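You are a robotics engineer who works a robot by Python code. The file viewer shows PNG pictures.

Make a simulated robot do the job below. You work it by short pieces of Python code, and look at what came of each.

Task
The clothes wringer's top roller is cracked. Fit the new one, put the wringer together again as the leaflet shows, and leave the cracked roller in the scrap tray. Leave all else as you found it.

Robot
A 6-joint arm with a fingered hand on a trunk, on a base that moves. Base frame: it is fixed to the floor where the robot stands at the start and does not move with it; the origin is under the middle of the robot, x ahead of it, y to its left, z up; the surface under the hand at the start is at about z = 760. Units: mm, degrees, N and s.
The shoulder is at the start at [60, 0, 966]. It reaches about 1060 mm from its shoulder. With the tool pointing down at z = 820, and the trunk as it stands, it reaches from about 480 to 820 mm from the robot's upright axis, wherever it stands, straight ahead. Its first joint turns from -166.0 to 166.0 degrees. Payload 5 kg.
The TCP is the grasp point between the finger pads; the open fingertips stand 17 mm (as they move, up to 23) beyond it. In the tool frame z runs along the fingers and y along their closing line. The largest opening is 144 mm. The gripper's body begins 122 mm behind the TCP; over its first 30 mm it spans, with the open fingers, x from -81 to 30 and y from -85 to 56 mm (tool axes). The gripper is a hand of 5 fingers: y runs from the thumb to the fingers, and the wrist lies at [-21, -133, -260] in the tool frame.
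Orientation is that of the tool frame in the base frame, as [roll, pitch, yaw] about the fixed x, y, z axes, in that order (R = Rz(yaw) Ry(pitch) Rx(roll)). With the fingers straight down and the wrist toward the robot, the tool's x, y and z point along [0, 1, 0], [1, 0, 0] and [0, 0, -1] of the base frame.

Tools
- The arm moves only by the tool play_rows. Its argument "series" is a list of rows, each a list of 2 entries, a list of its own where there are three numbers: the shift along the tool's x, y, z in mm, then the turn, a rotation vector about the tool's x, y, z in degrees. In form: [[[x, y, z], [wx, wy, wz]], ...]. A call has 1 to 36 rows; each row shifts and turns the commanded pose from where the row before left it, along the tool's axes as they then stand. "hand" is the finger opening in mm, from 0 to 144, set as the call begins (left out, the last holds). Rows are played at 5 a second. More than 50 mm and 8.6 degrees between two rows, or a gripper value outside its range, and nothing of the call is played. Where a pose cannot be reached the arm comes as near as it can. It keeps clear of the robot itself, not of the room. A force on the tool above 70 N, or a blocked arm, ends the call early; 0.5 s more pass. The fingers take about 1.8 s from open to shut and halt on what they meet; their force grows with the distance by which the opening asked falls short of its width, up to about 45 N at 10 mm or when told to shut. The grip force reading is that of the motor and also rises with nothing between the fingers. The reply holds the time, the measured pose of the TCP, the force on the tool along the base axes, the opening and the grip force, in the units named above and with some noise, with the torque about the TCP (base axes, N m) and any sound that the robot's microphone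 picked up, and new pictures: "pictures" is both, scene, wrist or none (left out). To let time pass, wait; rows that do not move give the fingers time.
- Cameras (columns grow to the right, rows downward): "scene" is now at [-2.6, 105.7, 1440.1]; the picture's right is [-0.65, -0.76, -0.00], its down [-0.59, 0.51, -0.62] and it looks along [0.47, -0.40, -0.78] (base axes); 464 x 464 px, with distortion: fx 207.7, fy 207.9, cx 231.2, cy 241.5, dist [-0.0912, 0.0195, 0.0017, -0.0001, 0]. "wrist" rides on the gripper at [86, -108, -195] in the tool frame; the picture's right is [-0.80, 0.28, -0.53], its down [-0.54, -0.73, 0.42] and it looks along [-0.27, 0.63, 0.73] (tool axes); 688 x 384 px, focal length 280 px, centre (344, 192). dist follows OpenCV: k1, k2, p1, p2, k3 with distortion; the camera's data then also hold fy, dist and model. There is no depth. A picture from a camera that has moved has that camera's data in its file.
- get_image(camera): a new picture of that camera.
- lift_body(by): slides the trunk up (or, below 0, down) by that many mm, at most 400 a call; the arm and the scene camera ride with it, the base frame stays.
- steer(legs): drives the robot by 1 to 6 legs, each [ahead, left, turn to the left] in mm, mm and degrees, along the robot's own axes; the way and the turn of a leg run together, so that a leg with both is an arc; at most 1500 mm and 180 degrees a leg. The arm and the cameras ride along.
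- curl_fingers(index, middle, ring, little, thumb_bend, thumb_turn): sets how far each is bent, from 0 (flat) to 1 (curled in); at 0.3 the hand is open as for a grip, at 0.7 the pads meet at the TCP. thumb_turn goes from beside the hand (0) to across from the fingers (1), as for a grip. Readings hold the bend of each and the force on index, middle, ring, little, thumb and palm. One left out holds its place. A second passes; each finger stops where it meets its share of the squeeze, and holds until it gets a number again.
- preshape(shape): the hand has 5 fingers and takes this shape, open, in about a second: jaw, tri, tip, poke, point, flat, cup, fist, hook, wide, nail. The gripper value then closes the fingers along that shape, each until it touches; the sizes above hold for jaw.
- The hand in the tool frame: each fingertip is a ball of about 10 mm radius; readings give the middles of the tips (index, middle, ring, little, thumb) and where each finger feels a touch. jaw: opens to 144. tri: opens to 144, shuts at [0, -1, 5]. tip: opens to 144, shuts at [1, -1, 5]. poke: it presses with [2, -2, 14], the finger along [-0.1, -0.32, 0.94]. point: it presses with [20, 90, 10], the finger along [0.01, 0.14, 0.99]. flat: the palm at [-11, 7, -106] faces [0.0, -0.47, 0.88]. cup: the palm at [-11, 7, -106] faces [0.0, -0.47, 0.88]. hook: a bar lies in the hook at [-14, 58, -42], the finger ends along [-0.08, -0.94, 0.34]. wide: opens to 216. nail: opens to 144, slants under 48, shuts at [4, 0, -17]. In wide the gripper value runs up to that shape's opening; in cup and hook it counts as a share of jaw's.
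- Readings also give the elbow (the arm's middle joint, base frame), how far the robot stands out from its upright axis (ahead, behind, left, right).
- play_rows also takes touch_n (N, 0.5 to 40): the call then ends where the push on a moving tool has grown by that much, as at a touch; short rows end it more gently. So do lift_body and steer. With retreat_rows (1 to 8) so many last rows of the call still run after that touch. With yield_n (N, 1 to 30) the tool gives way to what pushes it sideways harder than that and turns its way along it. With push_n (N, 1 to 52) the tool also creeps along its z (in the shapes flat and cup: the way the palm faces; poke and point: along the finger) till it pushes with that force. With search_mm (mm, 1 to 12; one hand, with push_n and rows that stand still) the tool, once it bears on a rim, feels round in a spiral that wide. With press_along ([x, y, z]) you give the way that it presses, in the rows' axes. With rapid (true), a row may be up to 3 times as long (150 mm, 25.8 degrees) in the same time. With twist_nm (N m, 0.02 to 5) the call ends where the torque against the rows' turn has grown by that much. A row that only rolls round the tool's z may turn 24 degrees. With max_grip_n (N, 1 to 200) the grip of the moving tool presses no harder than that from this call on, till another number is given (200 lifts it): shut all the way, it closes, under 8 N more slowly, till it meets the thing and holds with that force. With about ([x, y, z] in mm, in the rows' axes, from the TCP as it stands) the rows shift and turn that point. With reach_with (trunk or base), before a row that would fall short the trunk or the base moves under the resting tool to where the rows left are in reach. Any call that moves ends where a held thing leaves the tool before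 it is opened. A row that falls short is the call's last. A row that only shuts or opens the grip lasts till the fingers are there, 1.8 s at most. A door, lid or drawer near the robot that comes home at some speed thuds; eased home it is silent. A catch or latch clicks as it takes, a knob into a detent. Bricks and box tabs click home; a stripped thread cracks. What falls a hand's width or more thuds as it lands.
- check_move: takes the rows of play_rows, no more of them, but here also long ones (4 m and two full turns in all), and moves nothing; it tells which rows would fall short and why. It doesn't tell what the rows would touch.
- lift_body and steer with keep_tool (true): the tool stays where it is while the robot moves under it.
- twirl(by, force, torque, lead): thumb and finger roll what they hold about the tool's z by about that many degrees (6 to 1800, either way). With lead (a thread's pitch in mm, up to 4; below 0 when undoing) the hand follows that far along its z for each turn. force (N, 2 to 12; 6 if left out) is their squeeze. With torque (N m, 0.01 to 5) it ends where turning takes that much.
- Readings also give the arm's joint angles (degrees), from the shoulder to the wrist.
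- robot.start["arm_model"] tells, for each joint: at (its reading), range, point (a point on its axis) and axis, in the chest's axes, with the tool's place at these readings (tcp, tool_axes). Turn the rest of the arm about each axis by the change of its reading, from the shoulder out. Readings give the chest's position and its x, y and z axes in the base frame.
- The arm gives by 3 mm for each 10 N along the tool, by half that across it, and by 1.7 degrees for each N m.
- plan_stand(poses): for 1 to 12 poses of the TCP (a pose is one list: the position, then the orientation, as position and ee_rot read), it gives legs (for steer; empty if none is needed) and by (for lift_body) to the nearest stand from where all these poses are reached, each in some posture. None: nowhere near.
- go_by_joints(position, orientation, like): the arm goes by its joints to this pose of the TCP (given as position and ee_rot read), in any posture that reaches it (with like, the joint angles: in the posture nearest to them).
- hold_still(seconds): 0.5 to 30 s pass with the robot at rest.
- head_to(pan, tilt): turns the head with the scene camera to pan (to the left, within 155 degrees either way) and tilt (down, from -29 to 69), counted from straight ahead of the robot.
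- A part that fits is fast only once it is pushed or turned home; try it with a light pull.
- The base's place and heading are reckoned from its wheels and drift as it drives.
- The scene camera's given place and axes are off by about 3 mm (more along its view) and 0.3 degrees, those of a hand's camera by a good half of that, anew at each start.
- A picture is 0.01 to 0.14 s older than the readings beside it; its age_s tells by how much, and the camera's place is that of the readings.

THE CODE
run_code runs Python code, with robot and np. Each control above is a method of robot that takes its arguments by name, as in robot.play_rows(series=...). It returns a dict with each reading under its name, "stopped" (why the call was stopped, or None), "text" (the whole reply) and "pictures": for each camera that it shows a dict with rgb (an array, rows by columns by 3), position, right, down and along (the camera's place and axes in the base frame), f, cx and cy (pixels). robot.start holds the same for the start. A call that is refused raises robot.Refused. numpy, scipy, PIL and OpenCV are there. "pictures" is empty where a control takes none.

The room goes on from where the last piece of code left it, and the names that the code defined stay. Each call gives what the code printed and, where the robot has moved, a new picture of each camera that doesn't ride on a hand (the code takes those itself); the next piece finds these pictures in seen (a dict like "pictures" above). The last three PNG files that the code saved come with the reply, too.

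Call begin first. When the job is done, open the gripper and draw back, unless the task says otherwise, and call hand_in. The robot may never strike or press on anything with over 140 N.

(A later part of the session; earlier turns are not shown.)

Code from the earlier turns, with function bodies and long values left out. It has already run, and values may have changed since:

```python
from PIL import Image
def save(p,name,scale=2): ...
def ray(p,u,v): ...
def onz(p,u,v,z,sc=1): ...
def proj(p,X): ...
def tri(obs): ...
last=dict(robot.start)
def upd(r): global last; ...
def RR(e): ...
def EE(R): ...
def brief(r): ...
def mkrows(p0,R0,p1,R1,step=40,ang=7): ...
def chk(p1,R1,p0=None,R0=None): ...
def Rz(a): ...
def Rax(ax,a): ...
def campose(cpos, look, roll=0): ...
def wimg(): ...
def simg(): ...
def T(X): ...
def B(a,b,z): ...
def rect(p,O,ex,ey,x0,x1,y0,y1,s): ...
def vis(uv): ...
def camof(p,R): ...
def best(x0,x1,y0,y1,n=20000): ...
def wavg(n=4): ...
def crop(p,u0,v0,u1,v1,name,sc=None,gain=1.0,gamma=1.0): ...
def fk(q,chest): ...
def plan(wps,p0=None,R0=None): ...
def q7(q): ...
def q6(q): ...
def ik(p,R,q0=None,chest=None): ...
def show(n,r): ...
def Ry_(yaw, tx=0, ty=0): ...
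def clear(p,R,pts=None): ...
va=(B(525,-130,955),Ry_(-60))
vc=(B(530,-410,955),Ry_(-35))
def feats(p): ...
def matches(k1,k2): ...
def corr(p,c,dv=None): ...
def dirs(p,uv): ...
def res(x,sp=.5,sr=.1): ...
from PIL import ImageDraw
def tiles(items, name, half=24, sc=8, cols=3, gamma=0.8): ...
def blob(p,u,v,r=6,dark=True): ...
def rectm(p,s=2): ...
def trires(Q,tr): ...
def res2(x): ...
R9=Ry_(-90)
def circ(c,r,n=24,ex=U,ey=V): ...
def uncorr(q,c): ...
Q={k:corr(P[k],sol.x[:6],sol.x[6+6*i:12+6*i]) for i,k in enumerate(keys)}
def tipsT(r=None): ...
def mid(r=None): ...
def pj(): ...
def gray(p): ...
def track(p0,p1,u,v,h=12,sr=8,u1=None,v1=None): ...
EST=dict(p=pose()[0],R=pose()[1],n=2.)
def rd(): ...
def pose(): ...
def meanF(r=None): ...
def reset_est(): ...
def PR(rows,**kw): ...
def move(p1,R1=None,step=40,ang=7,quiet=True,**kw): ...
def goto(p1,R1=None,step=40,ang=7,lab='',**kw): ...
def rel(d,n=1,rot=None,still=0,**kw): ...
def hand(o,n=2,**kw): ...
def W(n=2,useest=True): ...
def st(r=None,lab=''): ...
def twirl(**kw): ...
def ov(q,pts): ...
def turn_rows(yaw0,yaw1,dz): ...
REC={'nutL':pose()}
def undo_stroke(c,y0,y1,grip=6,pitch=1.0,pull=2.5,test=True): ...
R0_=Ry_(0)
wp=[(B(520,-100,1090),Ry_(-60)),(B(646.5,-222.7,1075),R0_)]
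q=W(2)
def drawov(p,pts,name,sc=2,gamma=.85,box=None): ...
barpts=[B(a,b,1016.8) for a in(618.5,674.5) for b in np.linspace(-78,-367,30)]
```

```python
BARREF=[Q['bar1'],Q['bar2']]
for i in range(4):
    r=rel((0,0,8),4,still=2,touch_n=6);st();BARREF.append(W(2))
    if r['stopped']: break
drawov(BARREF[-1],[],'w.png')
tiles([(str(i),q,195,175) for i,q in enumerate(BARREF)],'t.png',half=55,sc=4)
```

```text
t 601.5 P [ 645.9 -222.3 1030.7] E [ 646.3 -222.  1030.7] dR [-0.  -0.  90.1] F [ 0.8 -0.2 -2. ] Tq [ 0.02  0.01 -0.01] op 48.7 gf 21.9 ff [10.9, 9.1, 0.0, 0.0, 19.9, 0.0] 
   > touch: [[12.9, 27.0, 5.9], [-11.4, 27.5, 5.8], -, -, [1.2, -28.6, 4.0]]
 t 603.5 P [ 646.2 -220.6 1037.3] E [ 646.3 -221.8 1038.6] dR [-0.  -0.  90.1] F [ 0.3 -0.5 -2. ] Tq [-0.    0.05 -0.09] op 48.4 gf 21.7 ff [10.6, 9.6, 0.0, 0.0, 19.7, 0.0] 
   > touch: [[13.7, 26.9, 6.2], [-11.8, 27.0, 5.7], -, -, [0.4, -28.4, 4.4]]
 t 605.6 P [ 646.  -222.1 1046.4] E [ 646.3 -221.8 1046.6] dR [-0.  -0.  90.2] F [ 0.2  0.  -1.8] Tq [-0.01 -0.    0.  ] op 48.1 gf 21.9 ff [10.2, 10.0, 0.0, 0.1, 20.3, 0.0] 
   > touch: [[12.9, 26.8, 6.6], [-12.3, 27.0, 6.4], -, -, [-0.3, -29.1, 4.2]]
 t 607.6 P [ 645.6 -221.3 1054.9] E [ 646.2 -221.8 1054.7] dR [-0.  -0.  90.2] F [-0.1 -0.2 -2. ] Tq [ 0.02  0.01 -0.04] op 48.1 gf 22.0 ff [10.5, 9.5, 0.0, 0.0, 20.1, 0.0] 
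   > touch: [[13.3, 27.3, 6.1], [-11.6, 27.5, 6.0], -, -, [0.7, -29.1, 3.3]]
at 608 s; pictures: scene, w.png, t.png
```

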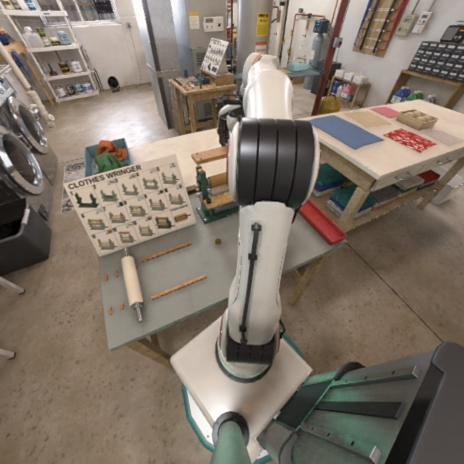

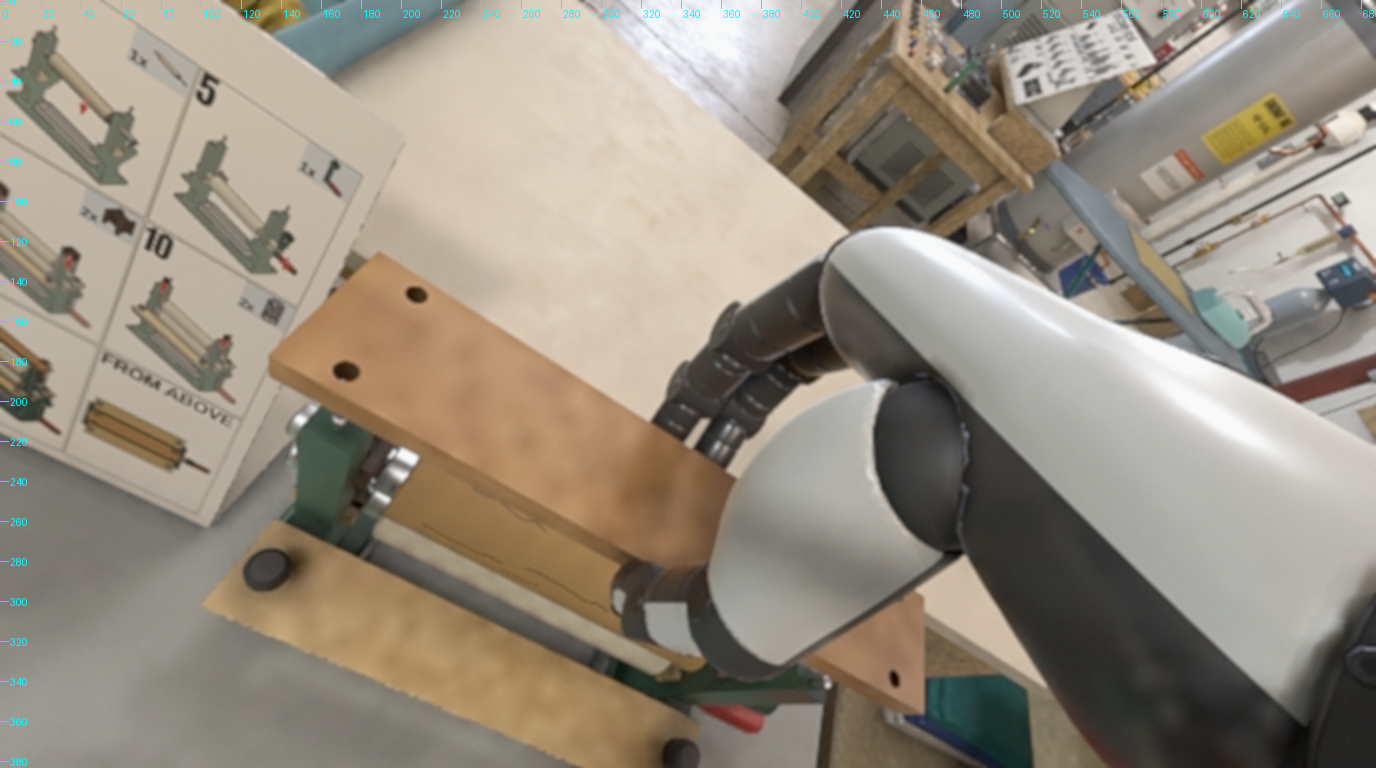

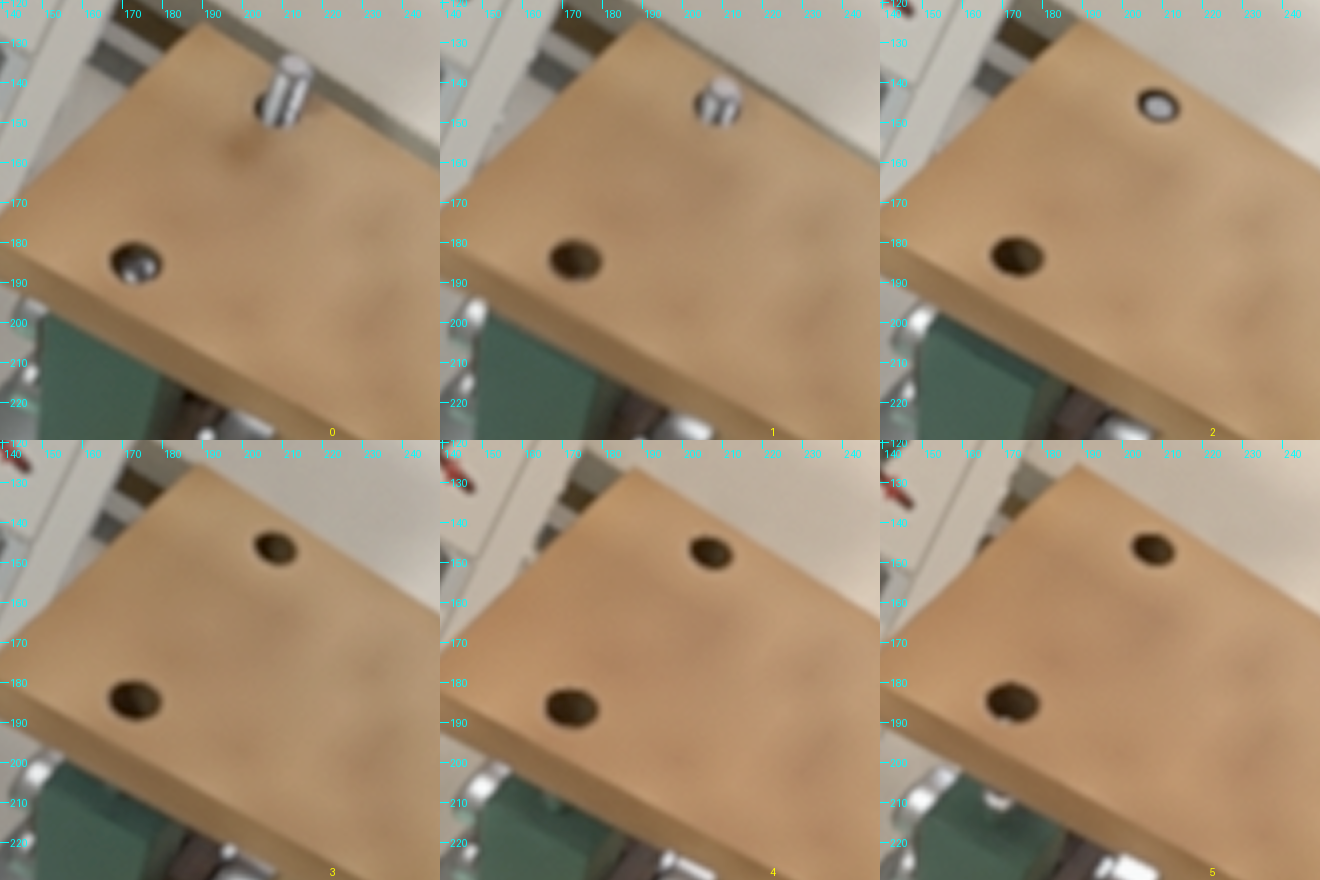

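```python
wp=[(B(646,-222,1090),R0_),(B(540,-120,1090),Ry_(-30)),(B(450,100,1060),R9),(B(431,125,810),R9)]
if plan(wp):
    for x in wp[:-1]: move(*x,step=30,ang=5)
    goto(*wp[-1],step=25)
    Q['bar3']=W(1)
    r=rel((0,0,-36),24,touch_n=3);st(r)
    Q['bar4']=W(2);drawov(Q['bar4'],[],'w.png')
```

```text
8 every row is in reach
 t 618.5 P [431.6 125.2 809.6] E [431.2 125.1 809.9] dR [-0.2 -0.1 -0. ] F [-0.9 -0.5 -1.5] Tq [0.02 0.05 0.  ] op 49.0 gf 21.5 ff [10.6, 10.2, 0.1, 0.1, 20.6, 0.1] 
   > touch: [[12.9, 27.3, 6.2], [-12.9, 27.0, 5.3], -, -, [1.3, -29.2, 4.3]]
 t 623.4 P [432.8 125.3 780.8] E [432.8 125.3 780.8] dR [ 0.2 -0.2  0.1] F [ 0.4 -0.1 -0.4] Tq [-0.04 -0.02  0.04] op 48.4 gf 21.8 ff [11.2, 9.5, 0.0, 0.0, 20.7, 0.1] STOP stopped in row 21: the force on the tool changed by as much as was asked; the commanded pose now lies on the row's line, as far along as the tool got
   > touch: [[12.4, 27.2, 6.1], [-12.3, 27.0, 4.8], -, -, [0.9, -28.7, 3.9]]
   > stopped in row 21: the force on the tool changed by as much as was asked; the commanded pose now lies on the row's line, as far along as the tool got
at 624 s; pictures: scene, w.png
```

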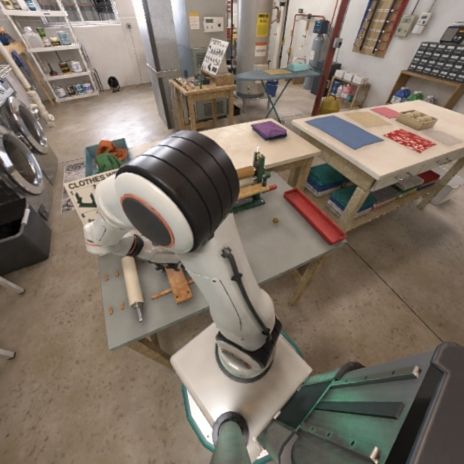

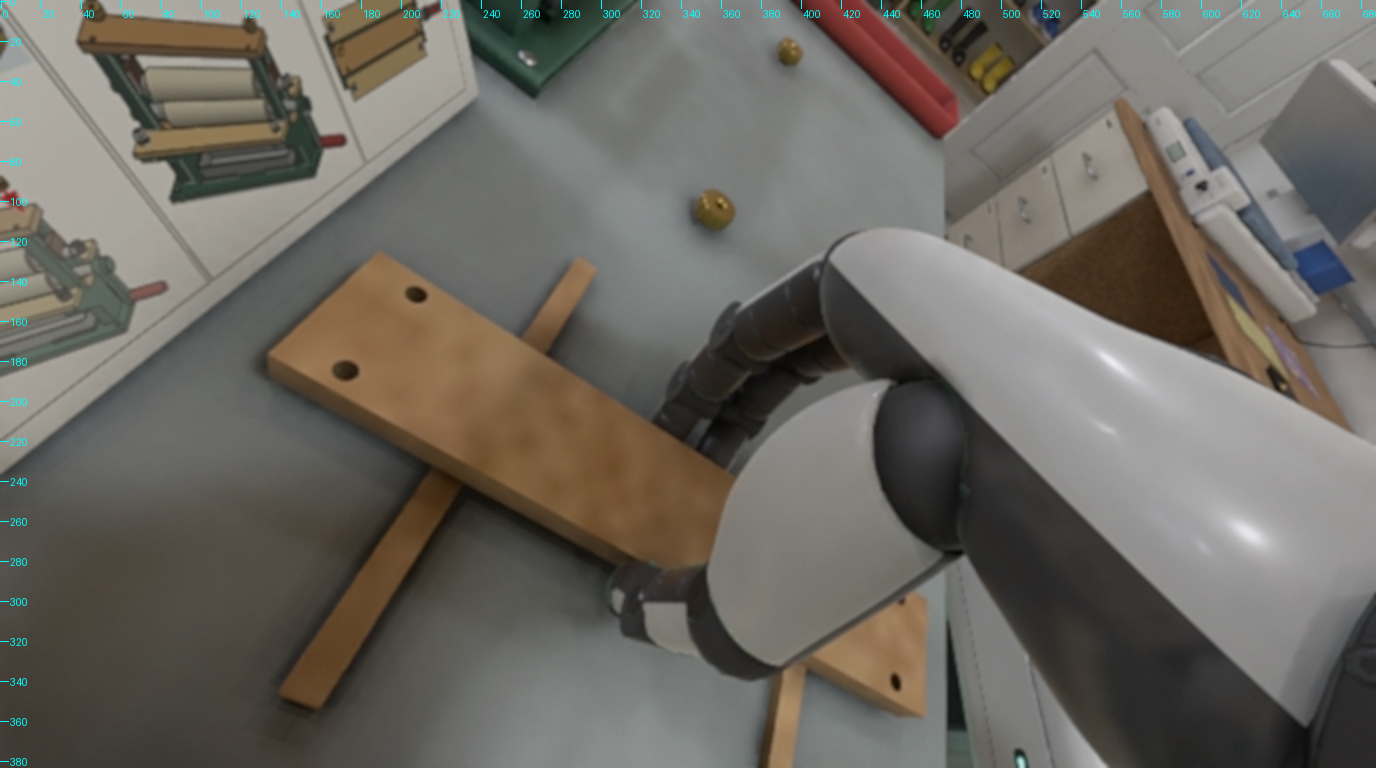

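```python
_PR=PR
def PR(rows,**kw):
    p0,R0=pose();n0=EST['n']
    r=_PR(rows,**kw)
    if r['stopped'] and "on the row's line" in r['stopped'] and not any(k in kw for k in('push_n','yield_n','search_mm','retreat_rows')) and np.abs(np.array([x[1] for x in rows])).sum()<1:
        d=R0@np.sum([x[0] for x in rows],0)
        if np.linalg.norm(d)>.1:
            d/=np.linalg.norm(d);EST.update(p=p0+d*((EST['p']-p0)@d),R=R0,n=min(n0,3))
    return r
_st=st
def st(r=None,lab=''):
    r=dict(r or last)
    if r['stopped']:
        r['text']=r['text'].replace(r['stopped'],'');r['stopped']=r['stopped'][:60]
    r['text']='\n'.join(l for l in r['text'].split('\n') if l.strip())
    _st(r,lab)
EST.update(p=B(431.3,125.1,780.7),R=R9,n=3)
rel((0,0,-.7),1,still=2);st();REC['barpark']=pose()
hand(80,1);st();Q['bar5']=W(2)
rel((0,0,40),3);Q['bar6']=W(1)
upd(robot.preshape(shape='tip'));hand(36,1)
move(B(480,0,960),Ry_(-80));goto(*va);Q['a4']=W(3)
move(B(510,-260,960),Ry_(-50));goto(*vc);Q['c3']=W(3)
drawov(Q['a4'],[],'a.png',sc=6,box=(150,20,340,200));drawov(Q['c3'],[],'b.png',sc=6,box=(170,20,340,200))
```

```text
t 624.7 P [432.8 125.3 780.8] E [431.7 125.1 780.2] dR [ 0.2 -0.2  0.1] F [-0.2  0.1 -0.6] Tq [-0.02  0.    0.04] op 48.4 gf 22.2 ff [11.2, 9.5, 0.1, 0.1, 20.8, 0.0] 
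   > touch: [[13.5, 27.4, 6.1], [-11.6, 27.0, 5.4], -, -, [0.4, -28.6, 3.9]]
 t 626.4 P [431.8 126.  781.6] E [431.7 125.1 780.2] dR [ 0.3 -0.2  0.1] F [-0.1 -0.1  0.1] Tq [-0.01  0.01 -0.02] op 79.4 gf 0.2 ff [0.0, 0.1, 0.1, 0.1, 0.0, 0.0] 
 t 636.0 P [ 524.2 -130.8  955.1] E [ 524.8 -130.2  955. ] dR [-0.1  0.1 30. ] F [ 0.6 -0.8  0.9] Tq [0.01 0.   0.03] op 31.4 gf 0.0 ff [0.0, 0.0, 0.0, 0.0, 0.0, 0.1] 
 t 640.9 P [ 530.7 -410.4  955.1] E [ 530.2 -410.1  955. ] dR [-0.2 -0.1 55. ] F [ 0.7 -0.6  0. ] Tq [ 0.03 -0.02  0.01] op 31.4 gf 0.1 ff [0.1, 0.0, 0.1, 0.1, 0.0, 0.0]
at 642 s; pictures: scene, a.png, b.png
```

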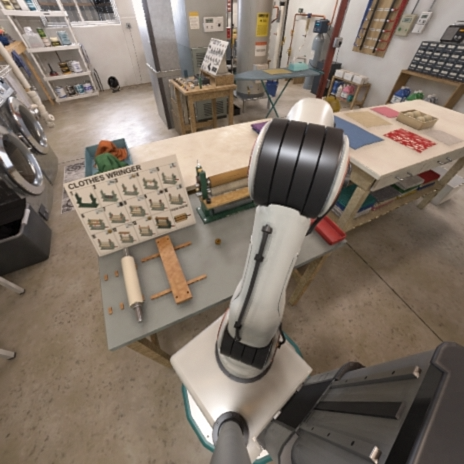

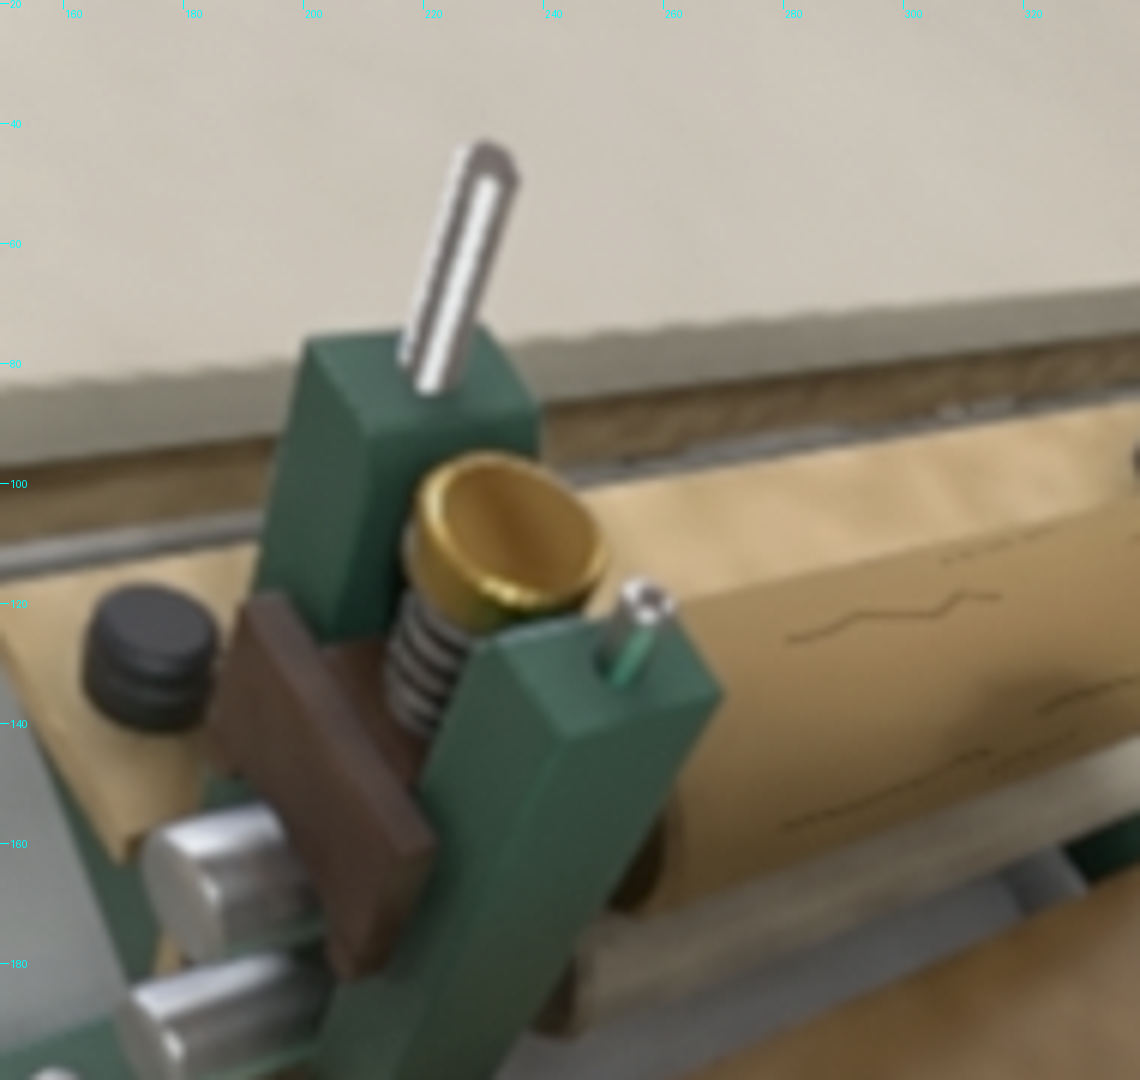

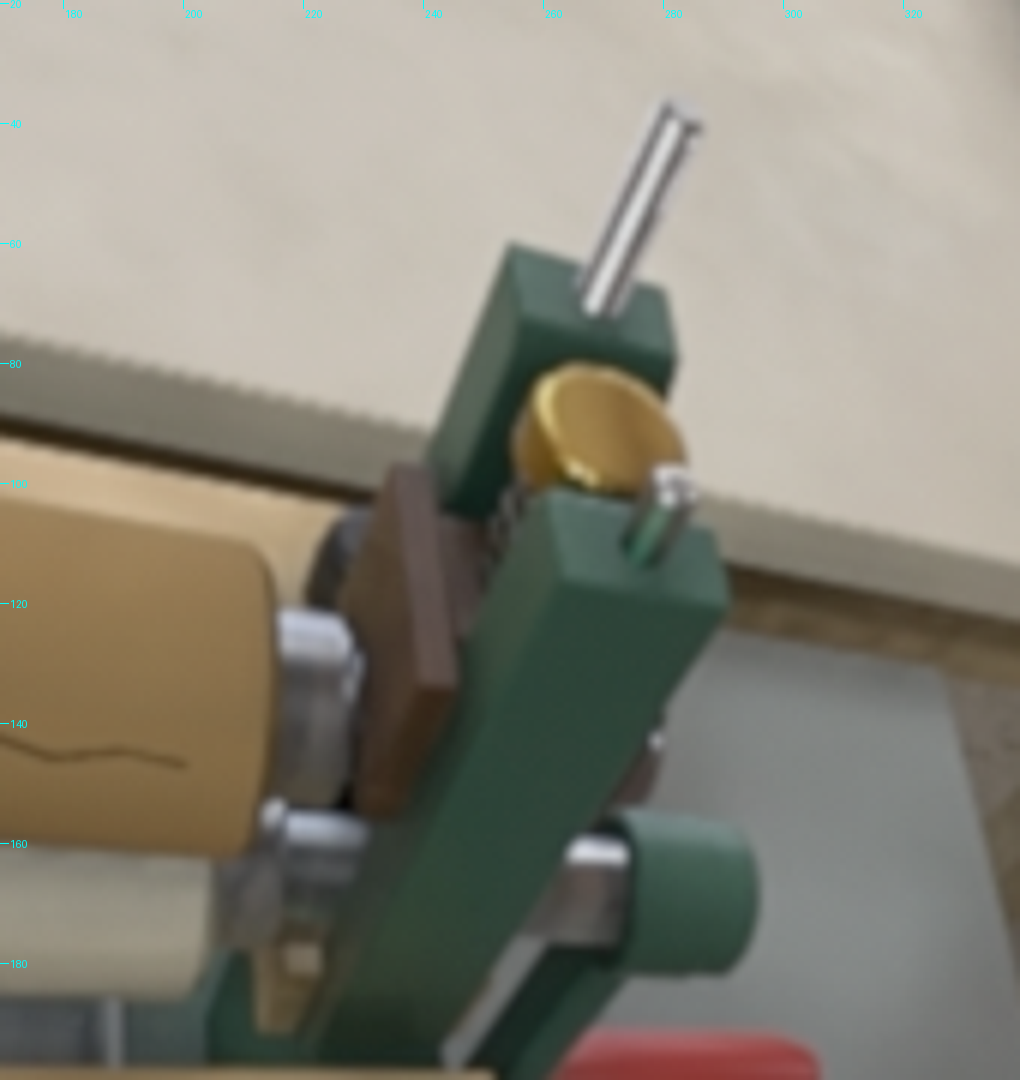

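```python
hand(50,1)
move(B(530,-380,1075),R9);goto(B(640,-345,1062),R9);Q['tR']=W(3)
move(B(640,-345,1075));move(B(640,-85,1075));goto(B(640,-85,1062),R9);Q['tL']=W(3)
drawov(Q['tR'],[],'b.png',sc=7,box=(230,200,390,340));drawov(Q['tL'],[],'a.png',sc=7,box=(230,200,390,340))
vs=(B(530,-10,880),Ry_(-80,0,0))
print(clear(*vs),proj(camof(*vs),[B(647,-93,1000),B(647,-93,940)]))
if plan([(B(530,-60,1075),R9),vs]):
    move(B(530,-60,1075),R9);goto(*vs);Q['e1']=W(3);drawov(Q['e1'],[],'w.png')
```

```text
t 651.7 P [ 638.8 -345.2 1062. ] E [ 639.7 -345.1 1062. ] dR [0.1 0.2 0.2] F [-0.7  0.4  0.8] Tq [ 0.01 -0.01  0.01] op 45.4 gf 0.0 ff [0.0, 0.1, 0.0, 0.0, 0.0, 0.0] 
 t 656.1 P [ 640.2  -84.6 1060.9] E [ 640.1  -84.9 1061.7] dR [-0.   0.2  0.3] F [-0.2 -0.5 -0.3] Tq [-0.04  0.02 -0.03] op 45.4 gf 0.0 ff [0.1, 0.1, 0.1, 0.0, 0.0, 0.0] 
9.8 [[355.96  -8.33]
 [314.34  61.85]]
3 every row is in reach
 t 660.2 P [529.8  -9.7 879.5] E [529.9  -9.8 879.7] dR [ 0.1 -0.1 10.1] F [-0.5 -0.1  0.9] Tq [-0.01  0.02  0.  ] op 45.7 gf 0.1 ff [0.0, 0.1, 0.0, 0.1, 0.1, 0.1]
at 661 s; pictures: scene, b.png, a.png, w.png
```

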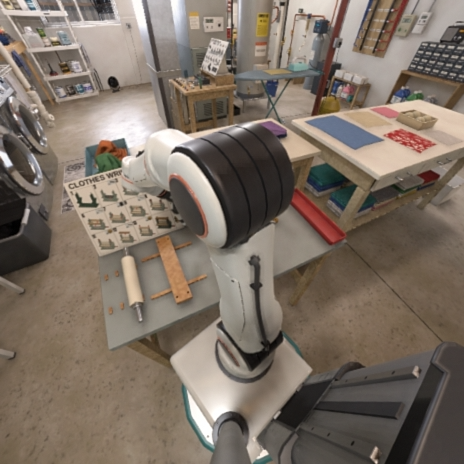

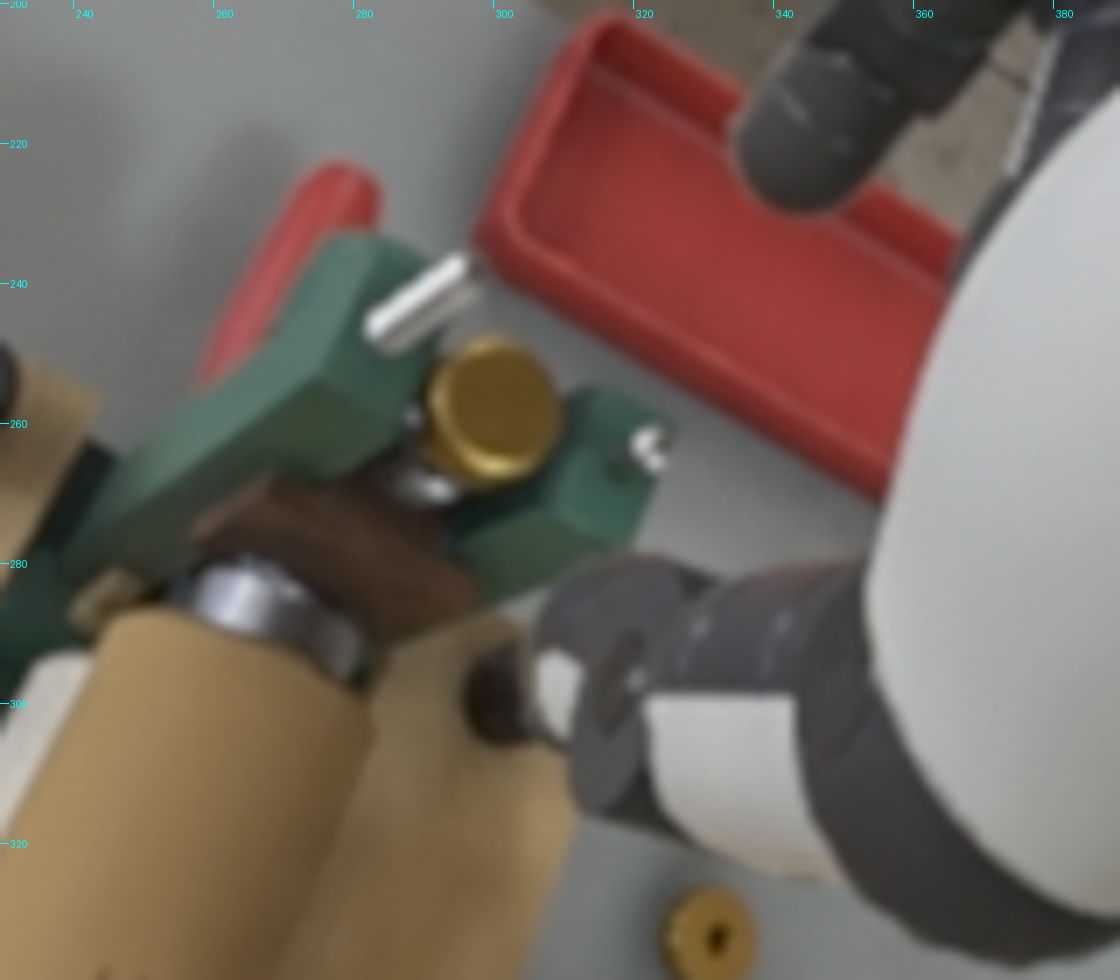

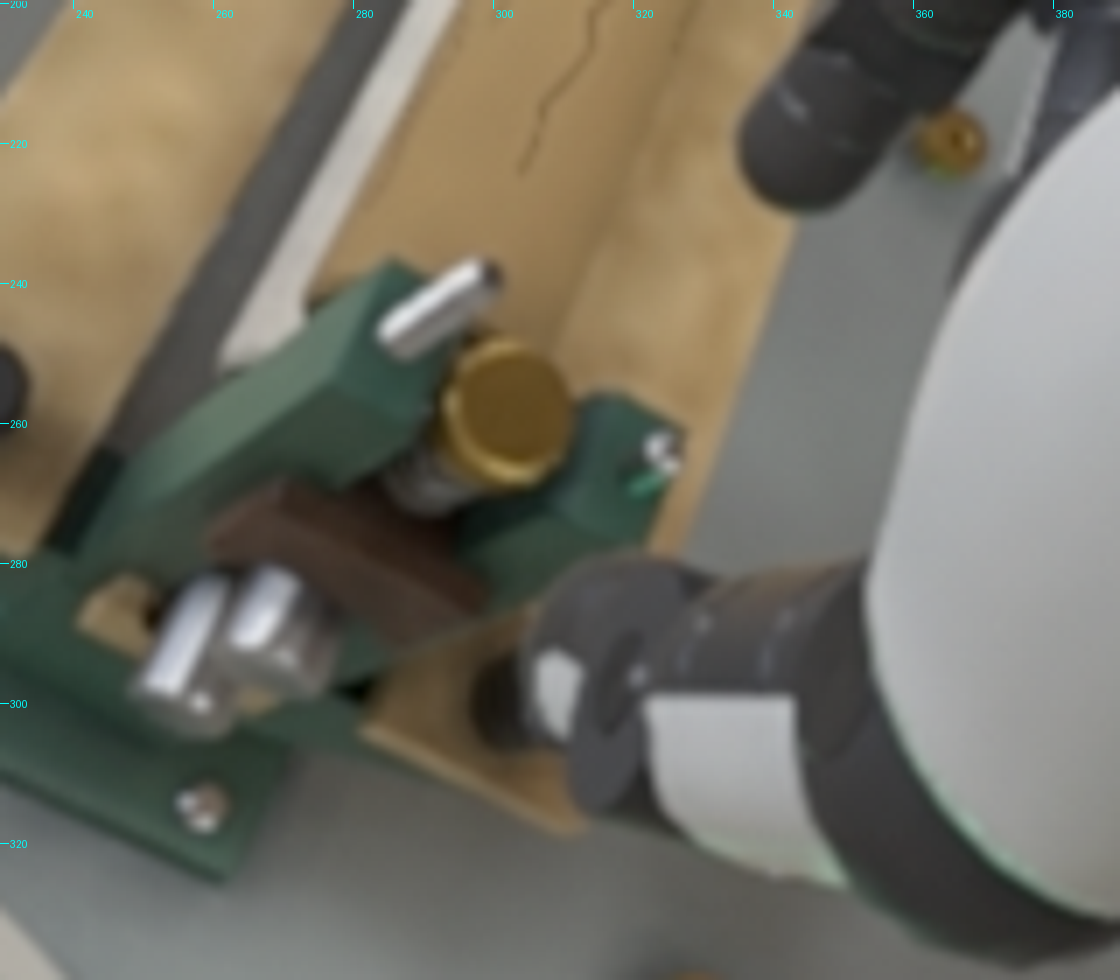

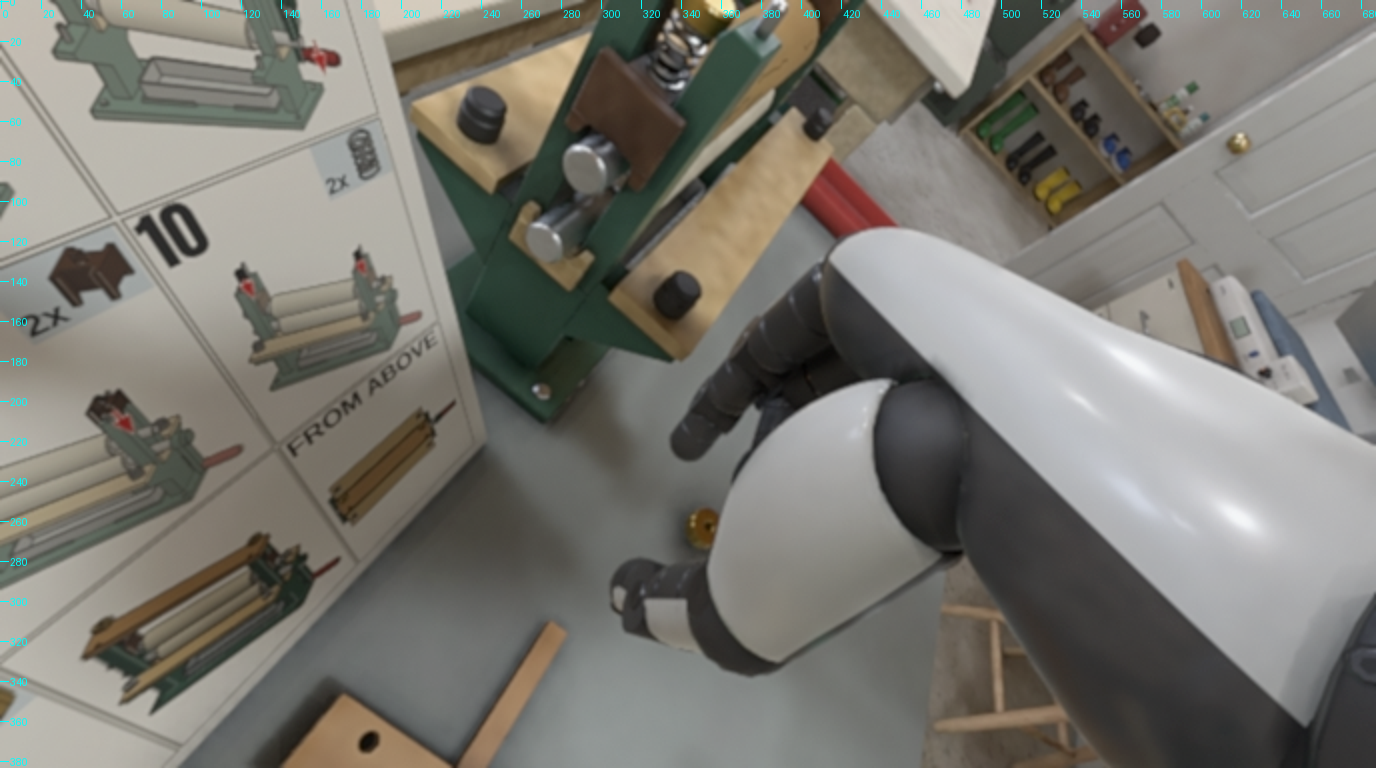

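```python
goto(B(525,-10,915),Ry_(-80));Q['e2']=W(3)
drawov(Q['e2'],[],'a.png',sc=8,box=(250,0,400,130));drawov(Q['e1'],[],'b.png',sc=8,box=(260,0,410,130))
drawov(Q['e1'],[],'c.png',sc=12,box=(10,110,80,165))
```

```text
t 662.8 P [525.6 -10.2 914.8] E [525.2 -10.1 914.9] dR [ 0.1  0.  10.1] F [-0.6 -0.7 -0.2] Tq [ 0.02 -0.04 -0.03] op 45.7 gf 0.0 ff [0.0, 0.1, 0.0, 0.1, 0.1, 0.0]
at 664 s; pictures: scene, a.png, b.png, c.png
```

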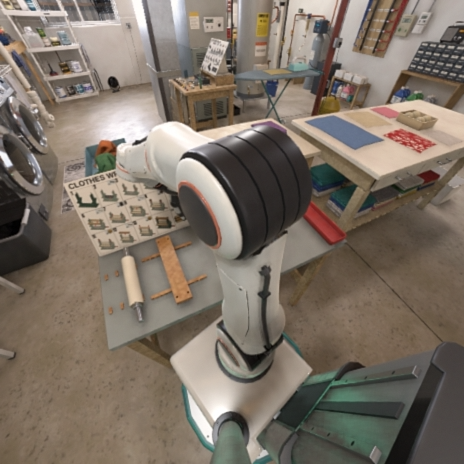

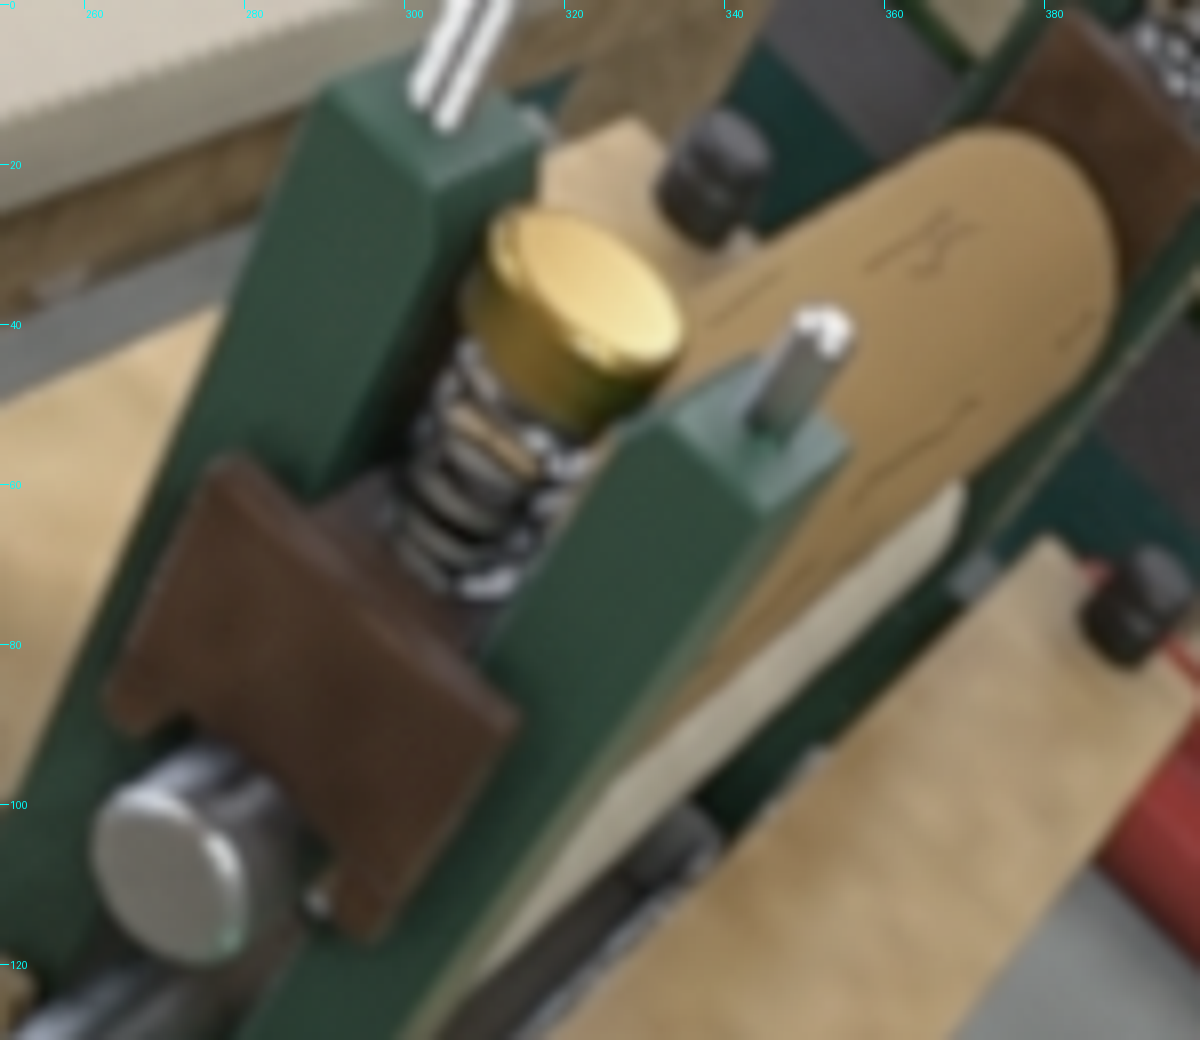

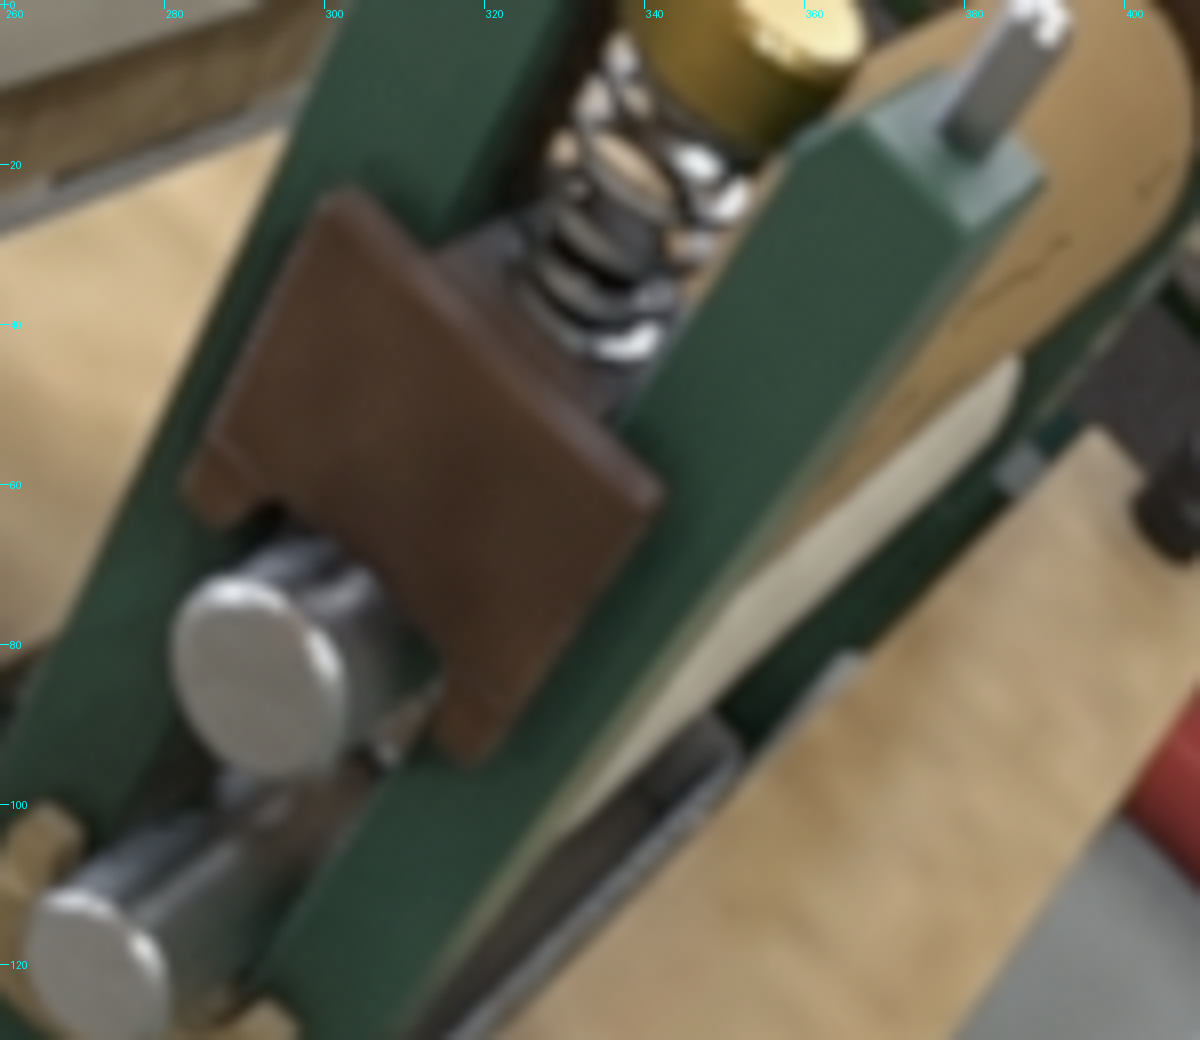

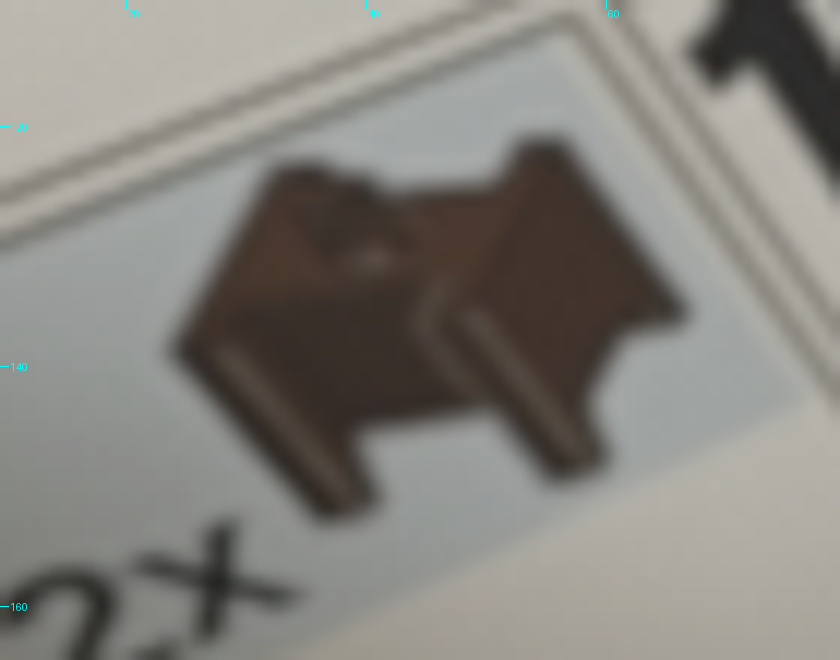

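```python
O2=dict(
 rpRL=[('a4',200,75.8),('e2',290.5,11),('tL',277.1,253.5)],rpRR=[('a4',230,73.7),('tL',285.9,236.6)],
 rpFL=[('a4',210.3,91.5),('e2',304.1,23.3),('tL',286.9,259.5)],rpFR=[('a4',239.7,88.2),('e2',317.3,16.4)],
 fpRL=[('a4',230.7,126.7),('e2',332.3,52.3),('e1',367.6,14.8),('tL',308.5,271.6)],
 fpFL=[('a4',243.2,142.5),('e2',345.1,63.6),('e1',380.8,28.9)],fpFR=[('a4',269.8,134.8),('e2',356,55.4),('e1',390.1,22),('tL',327.5,260.9)],
 capL=[('a4',235,107.5),('e2',323.5,35.1),('tL',302.6,257.4)],studL=[('a4',231.2,47),('tL',298.8,238.8)],
 flR=[('a4',190,119.5),('e2',276.8,57.6),('e1',300.1,24.1)],flF=[('a4',217.8,163.2),('e2',312.4,91.4),('e1',340.8,63.3)],
 leg=[('a4',207,182.5),('e2',295.5,117.3),('e1',318.3,95.5)],ax=[('a4',180.3,167.8),('e2',270.5,108.5),('e1',291.6,84.5)],
 R_rpRL=[('c3',254.5,60),('tR',275.2,253.5)],R_rpRR=[('c3',280.3,67.3),('tR',283.8,233.4)],R_rpFL=[('c3',256.2,72.5),('tR',285.2,259.2)],
 R_fpRL=[('c3',260.8,101.2),('tR',306.6,271.6)],capR=[('c3',271.5,90.8),('tR',300.5,257.1)],studR=[('c3',283.3,38.7),('tR',296.4,238.4)])
for k,o in O2.items(): X,r=trires(Q,o);print(k,T(X).round(1),r.round(1))
```

```text
rpRL [ 671.8  -83.1 1000.7] [ 3.2  1.8 -0.9 -2.6 -1.   1.4]
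rpRR [ 671.9 -102.8 1002.5] [ 1.6 -0.4 -0.7  0.8]
rpFL [ 659.8  -83.4 1000.5] [ 2.7  1.2 -1.5 -1.9 -0.2  1.1]
rpFR [ 658.7 -101.8 1002. ] [ 0.1  1.1 -0.2 -1. ]
fpRL [632.5 -83.8 999.2] [ 4.2  1.3 -1.8 -1.5 -2.4 -1.5  0.9  1.8]
fpFL [ 619.   -81.8 1001.1] [ 0.6  1.9 -0.8 -0.4  0.2 -1.6]
fpFR [ 619.4 -104.1 1000.2] [ 2.1  1.9 -0.9 -0.8  0.2 -1.6 -0.7  0.8]
capL [646.1 -93.5 999.3] [ 2.6  1.  -0.6 -1.6 -0.8  1.2]
studL [ 666.3  -93.2 1031.1] [ 1.9 -0.4 -0.9  0.9]
flR [663.8 -75.5 967.1] [ 0.7  1.8 -1.3 -0.6  0.7 -1.3]
flF [626.3 -76.1 966.8] [ 0.4  1.1 -0.5 -0.2  0.1 -0.9]
leg [626.7 -74.6 934.4] [ 0.7  2.4 -1.1 -0.5  0.1 -1.8]
ax [645.9 -63.7 932.6] [ 0.7  2.2 -1.  -0.5  0.1 -1.6]
R_rpRL [ 673.7 -341.9 1000.4] [ 0.1 -0.  -0.1  0.1]
R_rpRR [ 675.1 -364.   999.9] [ 1.1 -0.1 -0.5  0.8]
R_rpFL [ 662.1 -342.2  999.3] [ 0.1 -0.  -0.1  0.1]
R_fpRL [ 636.1 -342.8  997.8] [-0.3  0.   0.1 -0.2]
capR [ 648.3 -352.5  998.4] [ 0. -0. -0.  0.]
studR [ 668.2 -352.5 1029.3] [-0.3  0.   0.2 -0.2]
at 664 s; pictures: none, as the robot has not moved
```

```python
for yw in(-45,-30,-15):
  for b in(55,195):
    print(yw,b,ik(B(516,b,778),Ry_(yw))[0].round(),end=' ');plan([(B(516,b,900),Ry_(-80)),(B(516,b,850),Ry_(yw)),(B(516,b,778),Ry_(yw))])
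hand(36,1)
move(B(525,-30,1075),R9);goto(B(646,-93,1060),R9)
goto(B(646,-93,1025),R9,step=8,touch_n=3)
q=W(2);cL_=B(646,-93.3,1000)
tiles([('capL',q,325,255,proj(q,np.r_[[cL_],circ(cL_,10)]))],'t.png',half=45,sc=9)
```

```text
-45 55 [ -4.   4. 134. -70.  46.  97.] 4 every row is in reach
-45 195 [-21.  13. 122. -66.  59. 101.] 5 every row is in reach
-30 55 [  0.   1. 138. -72.  32.  91.] 4 every row is in reach
-30 195 [-19.   9. 128. -69.  47.  96.] 5 every row is in reach
-15 55 [  6.  -2. 141. -70.  18.  80.] 5 every row is in reach
-15 195 [-16.   5. 133. -71.  34.  90.] 6 every row is in reach
 t 667.9 P [ 646.1  -92.4 1060.3] E [ 646.   -92.8 1060.1] dR [-0.3 -0.1 -0. ] F [-0.2  0.3 -0.2] Tq [-0.03 -0.01  0.04] op 33.1 gf 0.1 ff [0.0, 0.0, 0.0, 0.0, 0.0, 0.0] 
 t 669.7 P [ 645.9  -92.5 1026. ] E [ 646.   -92.9 1025.3] dR [-0.3 -0.1 -0. ] F [-0.   0.1  0.2] Tq [ 0.02  0.01 -0.02] op 33.1 gf 0.0 ff [0.0, 0.1, 0.1, 0.0, 0.0, 0.0]
at 670 s; pictures: scene, t.png
```

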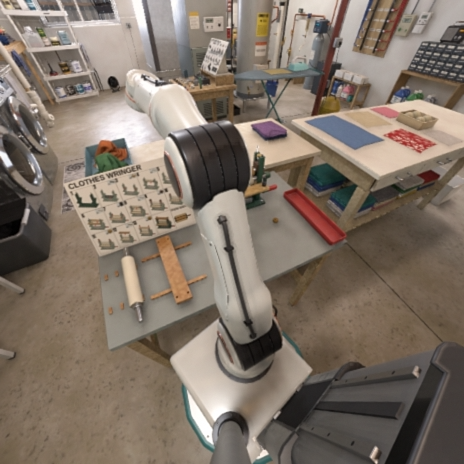

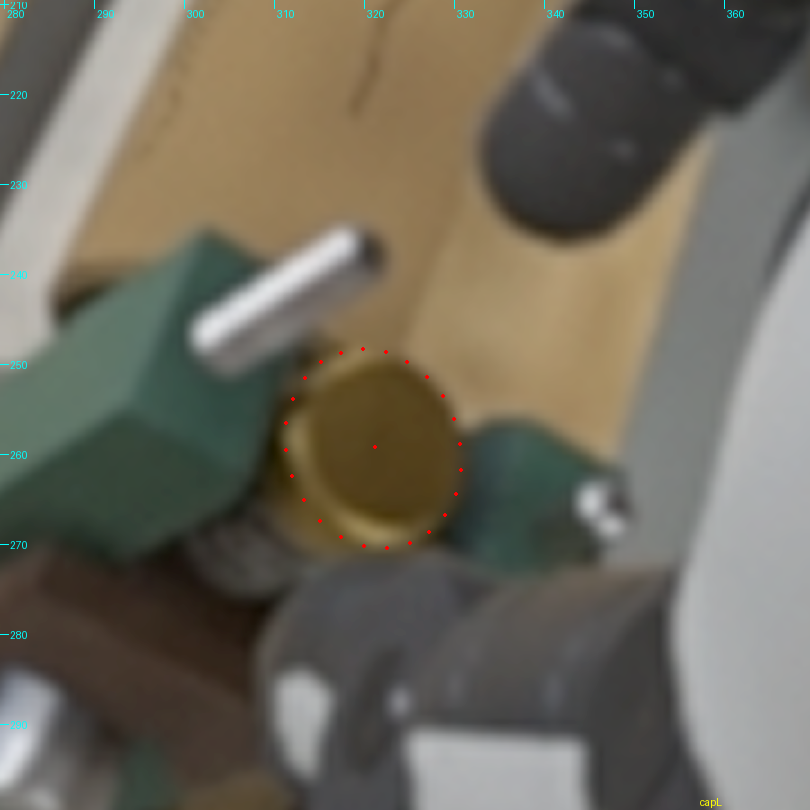

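```python
goto(B(646,-93.9,999.5),R9,step=6,touch_n=3)
its=[('open',W(2),330,252)];Q['capL0']=its[0][1]
hand(0,1,max_grip_n=5);hand(0,3);st();print(mid());REC['capL']=pose()
its.append(('shut',W(2),330,252));Q['capL1']=its[1][1]
CAPLREF=[]
for i in range(4):
    r=rel((0,0,4),2,still=2,touch_n=4);st();its.append((str(i),W(1),330,252));CAPLREF.append(its[-1][1])
    if r['stopped']: break
tiles(its,'t.png',half=40,sc=6)
```

```text
t 671.9 P [645.  -93.5 999.6] E [645.8 -93.8 999.5] dR [-0.3 -0.1 -0. ] F [-0.1  0.3 -0.4] Tq [ 0.02  0.01 -0.01] op 33.1 gf 0.0 ff [0.0, 0.0, 0.1, 0.0, 0.0, 0.1] 
 t 674.8 P [644.9 -93.8 999.9] E [645.8 -93.8 999.5] dR [-0.3 -0.1 -0. ] F [0.2 0.4 0.1] Tq [0.03 0.01 0.02] op 11.5 gf 4.7 ff [6.0, 0.1, 0.0, 0.0, 6.0, 0.1] 
   > touch: [[-0.4, 9.6, 6.1], -, -, -, [-0.2, -9.5, 4.5]]
[645.51 -93.25 994.2 ]
 t 676.4 P [ 645.5  -94.3 1002.8] E [ 645.7  -93.9 1003.4] dR [-0.3 -0.1 -0. ] F [ 0.3  0.1 -0.4] Tq [ 0.02 -0.04 -0.01] op 11.5 gf 5.0 ff [5.8, 0.1, 0.0, 0.0, 5.9, 0.1] 
   > touch: [[-0.3, 10.0, 6.0], -, -, -, [0.2, -10.3, 5.1]]
 t 677.7 P [ 646.4  -93.8 1007.4] E [ 645.8  -93.9 1007.4] dR [-0.3 -0.1 -0. ] F [ 0.3 -0.3  0. ] Tq [ 0.05 -0.02 -0.02] op 11.5 gf 5.4 ff [6.0, 0.1, 0.0, 0.1, 6.0, 0.1] 
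   > touch: [[-0.3, 10.0, 5.6], -, -, -, [-0.7, -10.1, 5.6]]
 t 679.1 P [ 646.9  -93.6 1013.2] E [ 646.   -93.8 1011.7] dR [-0.3 -0.1 -0. ] F [-0.3  0.  -0.2] Tq [ 0.01 -0.02 -0.02] op 11.5 gf 5.3 ff [5.9, 0.0, 0.0, 0.0, 6.0, 0.0] 
   > touch: [[-0.5, 10.4, 5.8], -, -, -, [0.4, -10.3, 4.8]]
 t 680.4 P [ 646.9  -94.7 1016.6] E [ 646.1  -94.  1015.8] dR [-0.3 -0.1 -0. ] F [ 0.4 -0.3 -0.2] Tq [-0.02 -0.01 -0.01] op 11.5 gf 5.0 ff [5.9, 0.1, 0.0, 0.0, 6.1, 0.0] 
   > touch: [[0.1, 10.1, 5.6], -, -, -, [-0.6, -10.3, 4.5]]
at 681 s; pictures: scene, t.png
```

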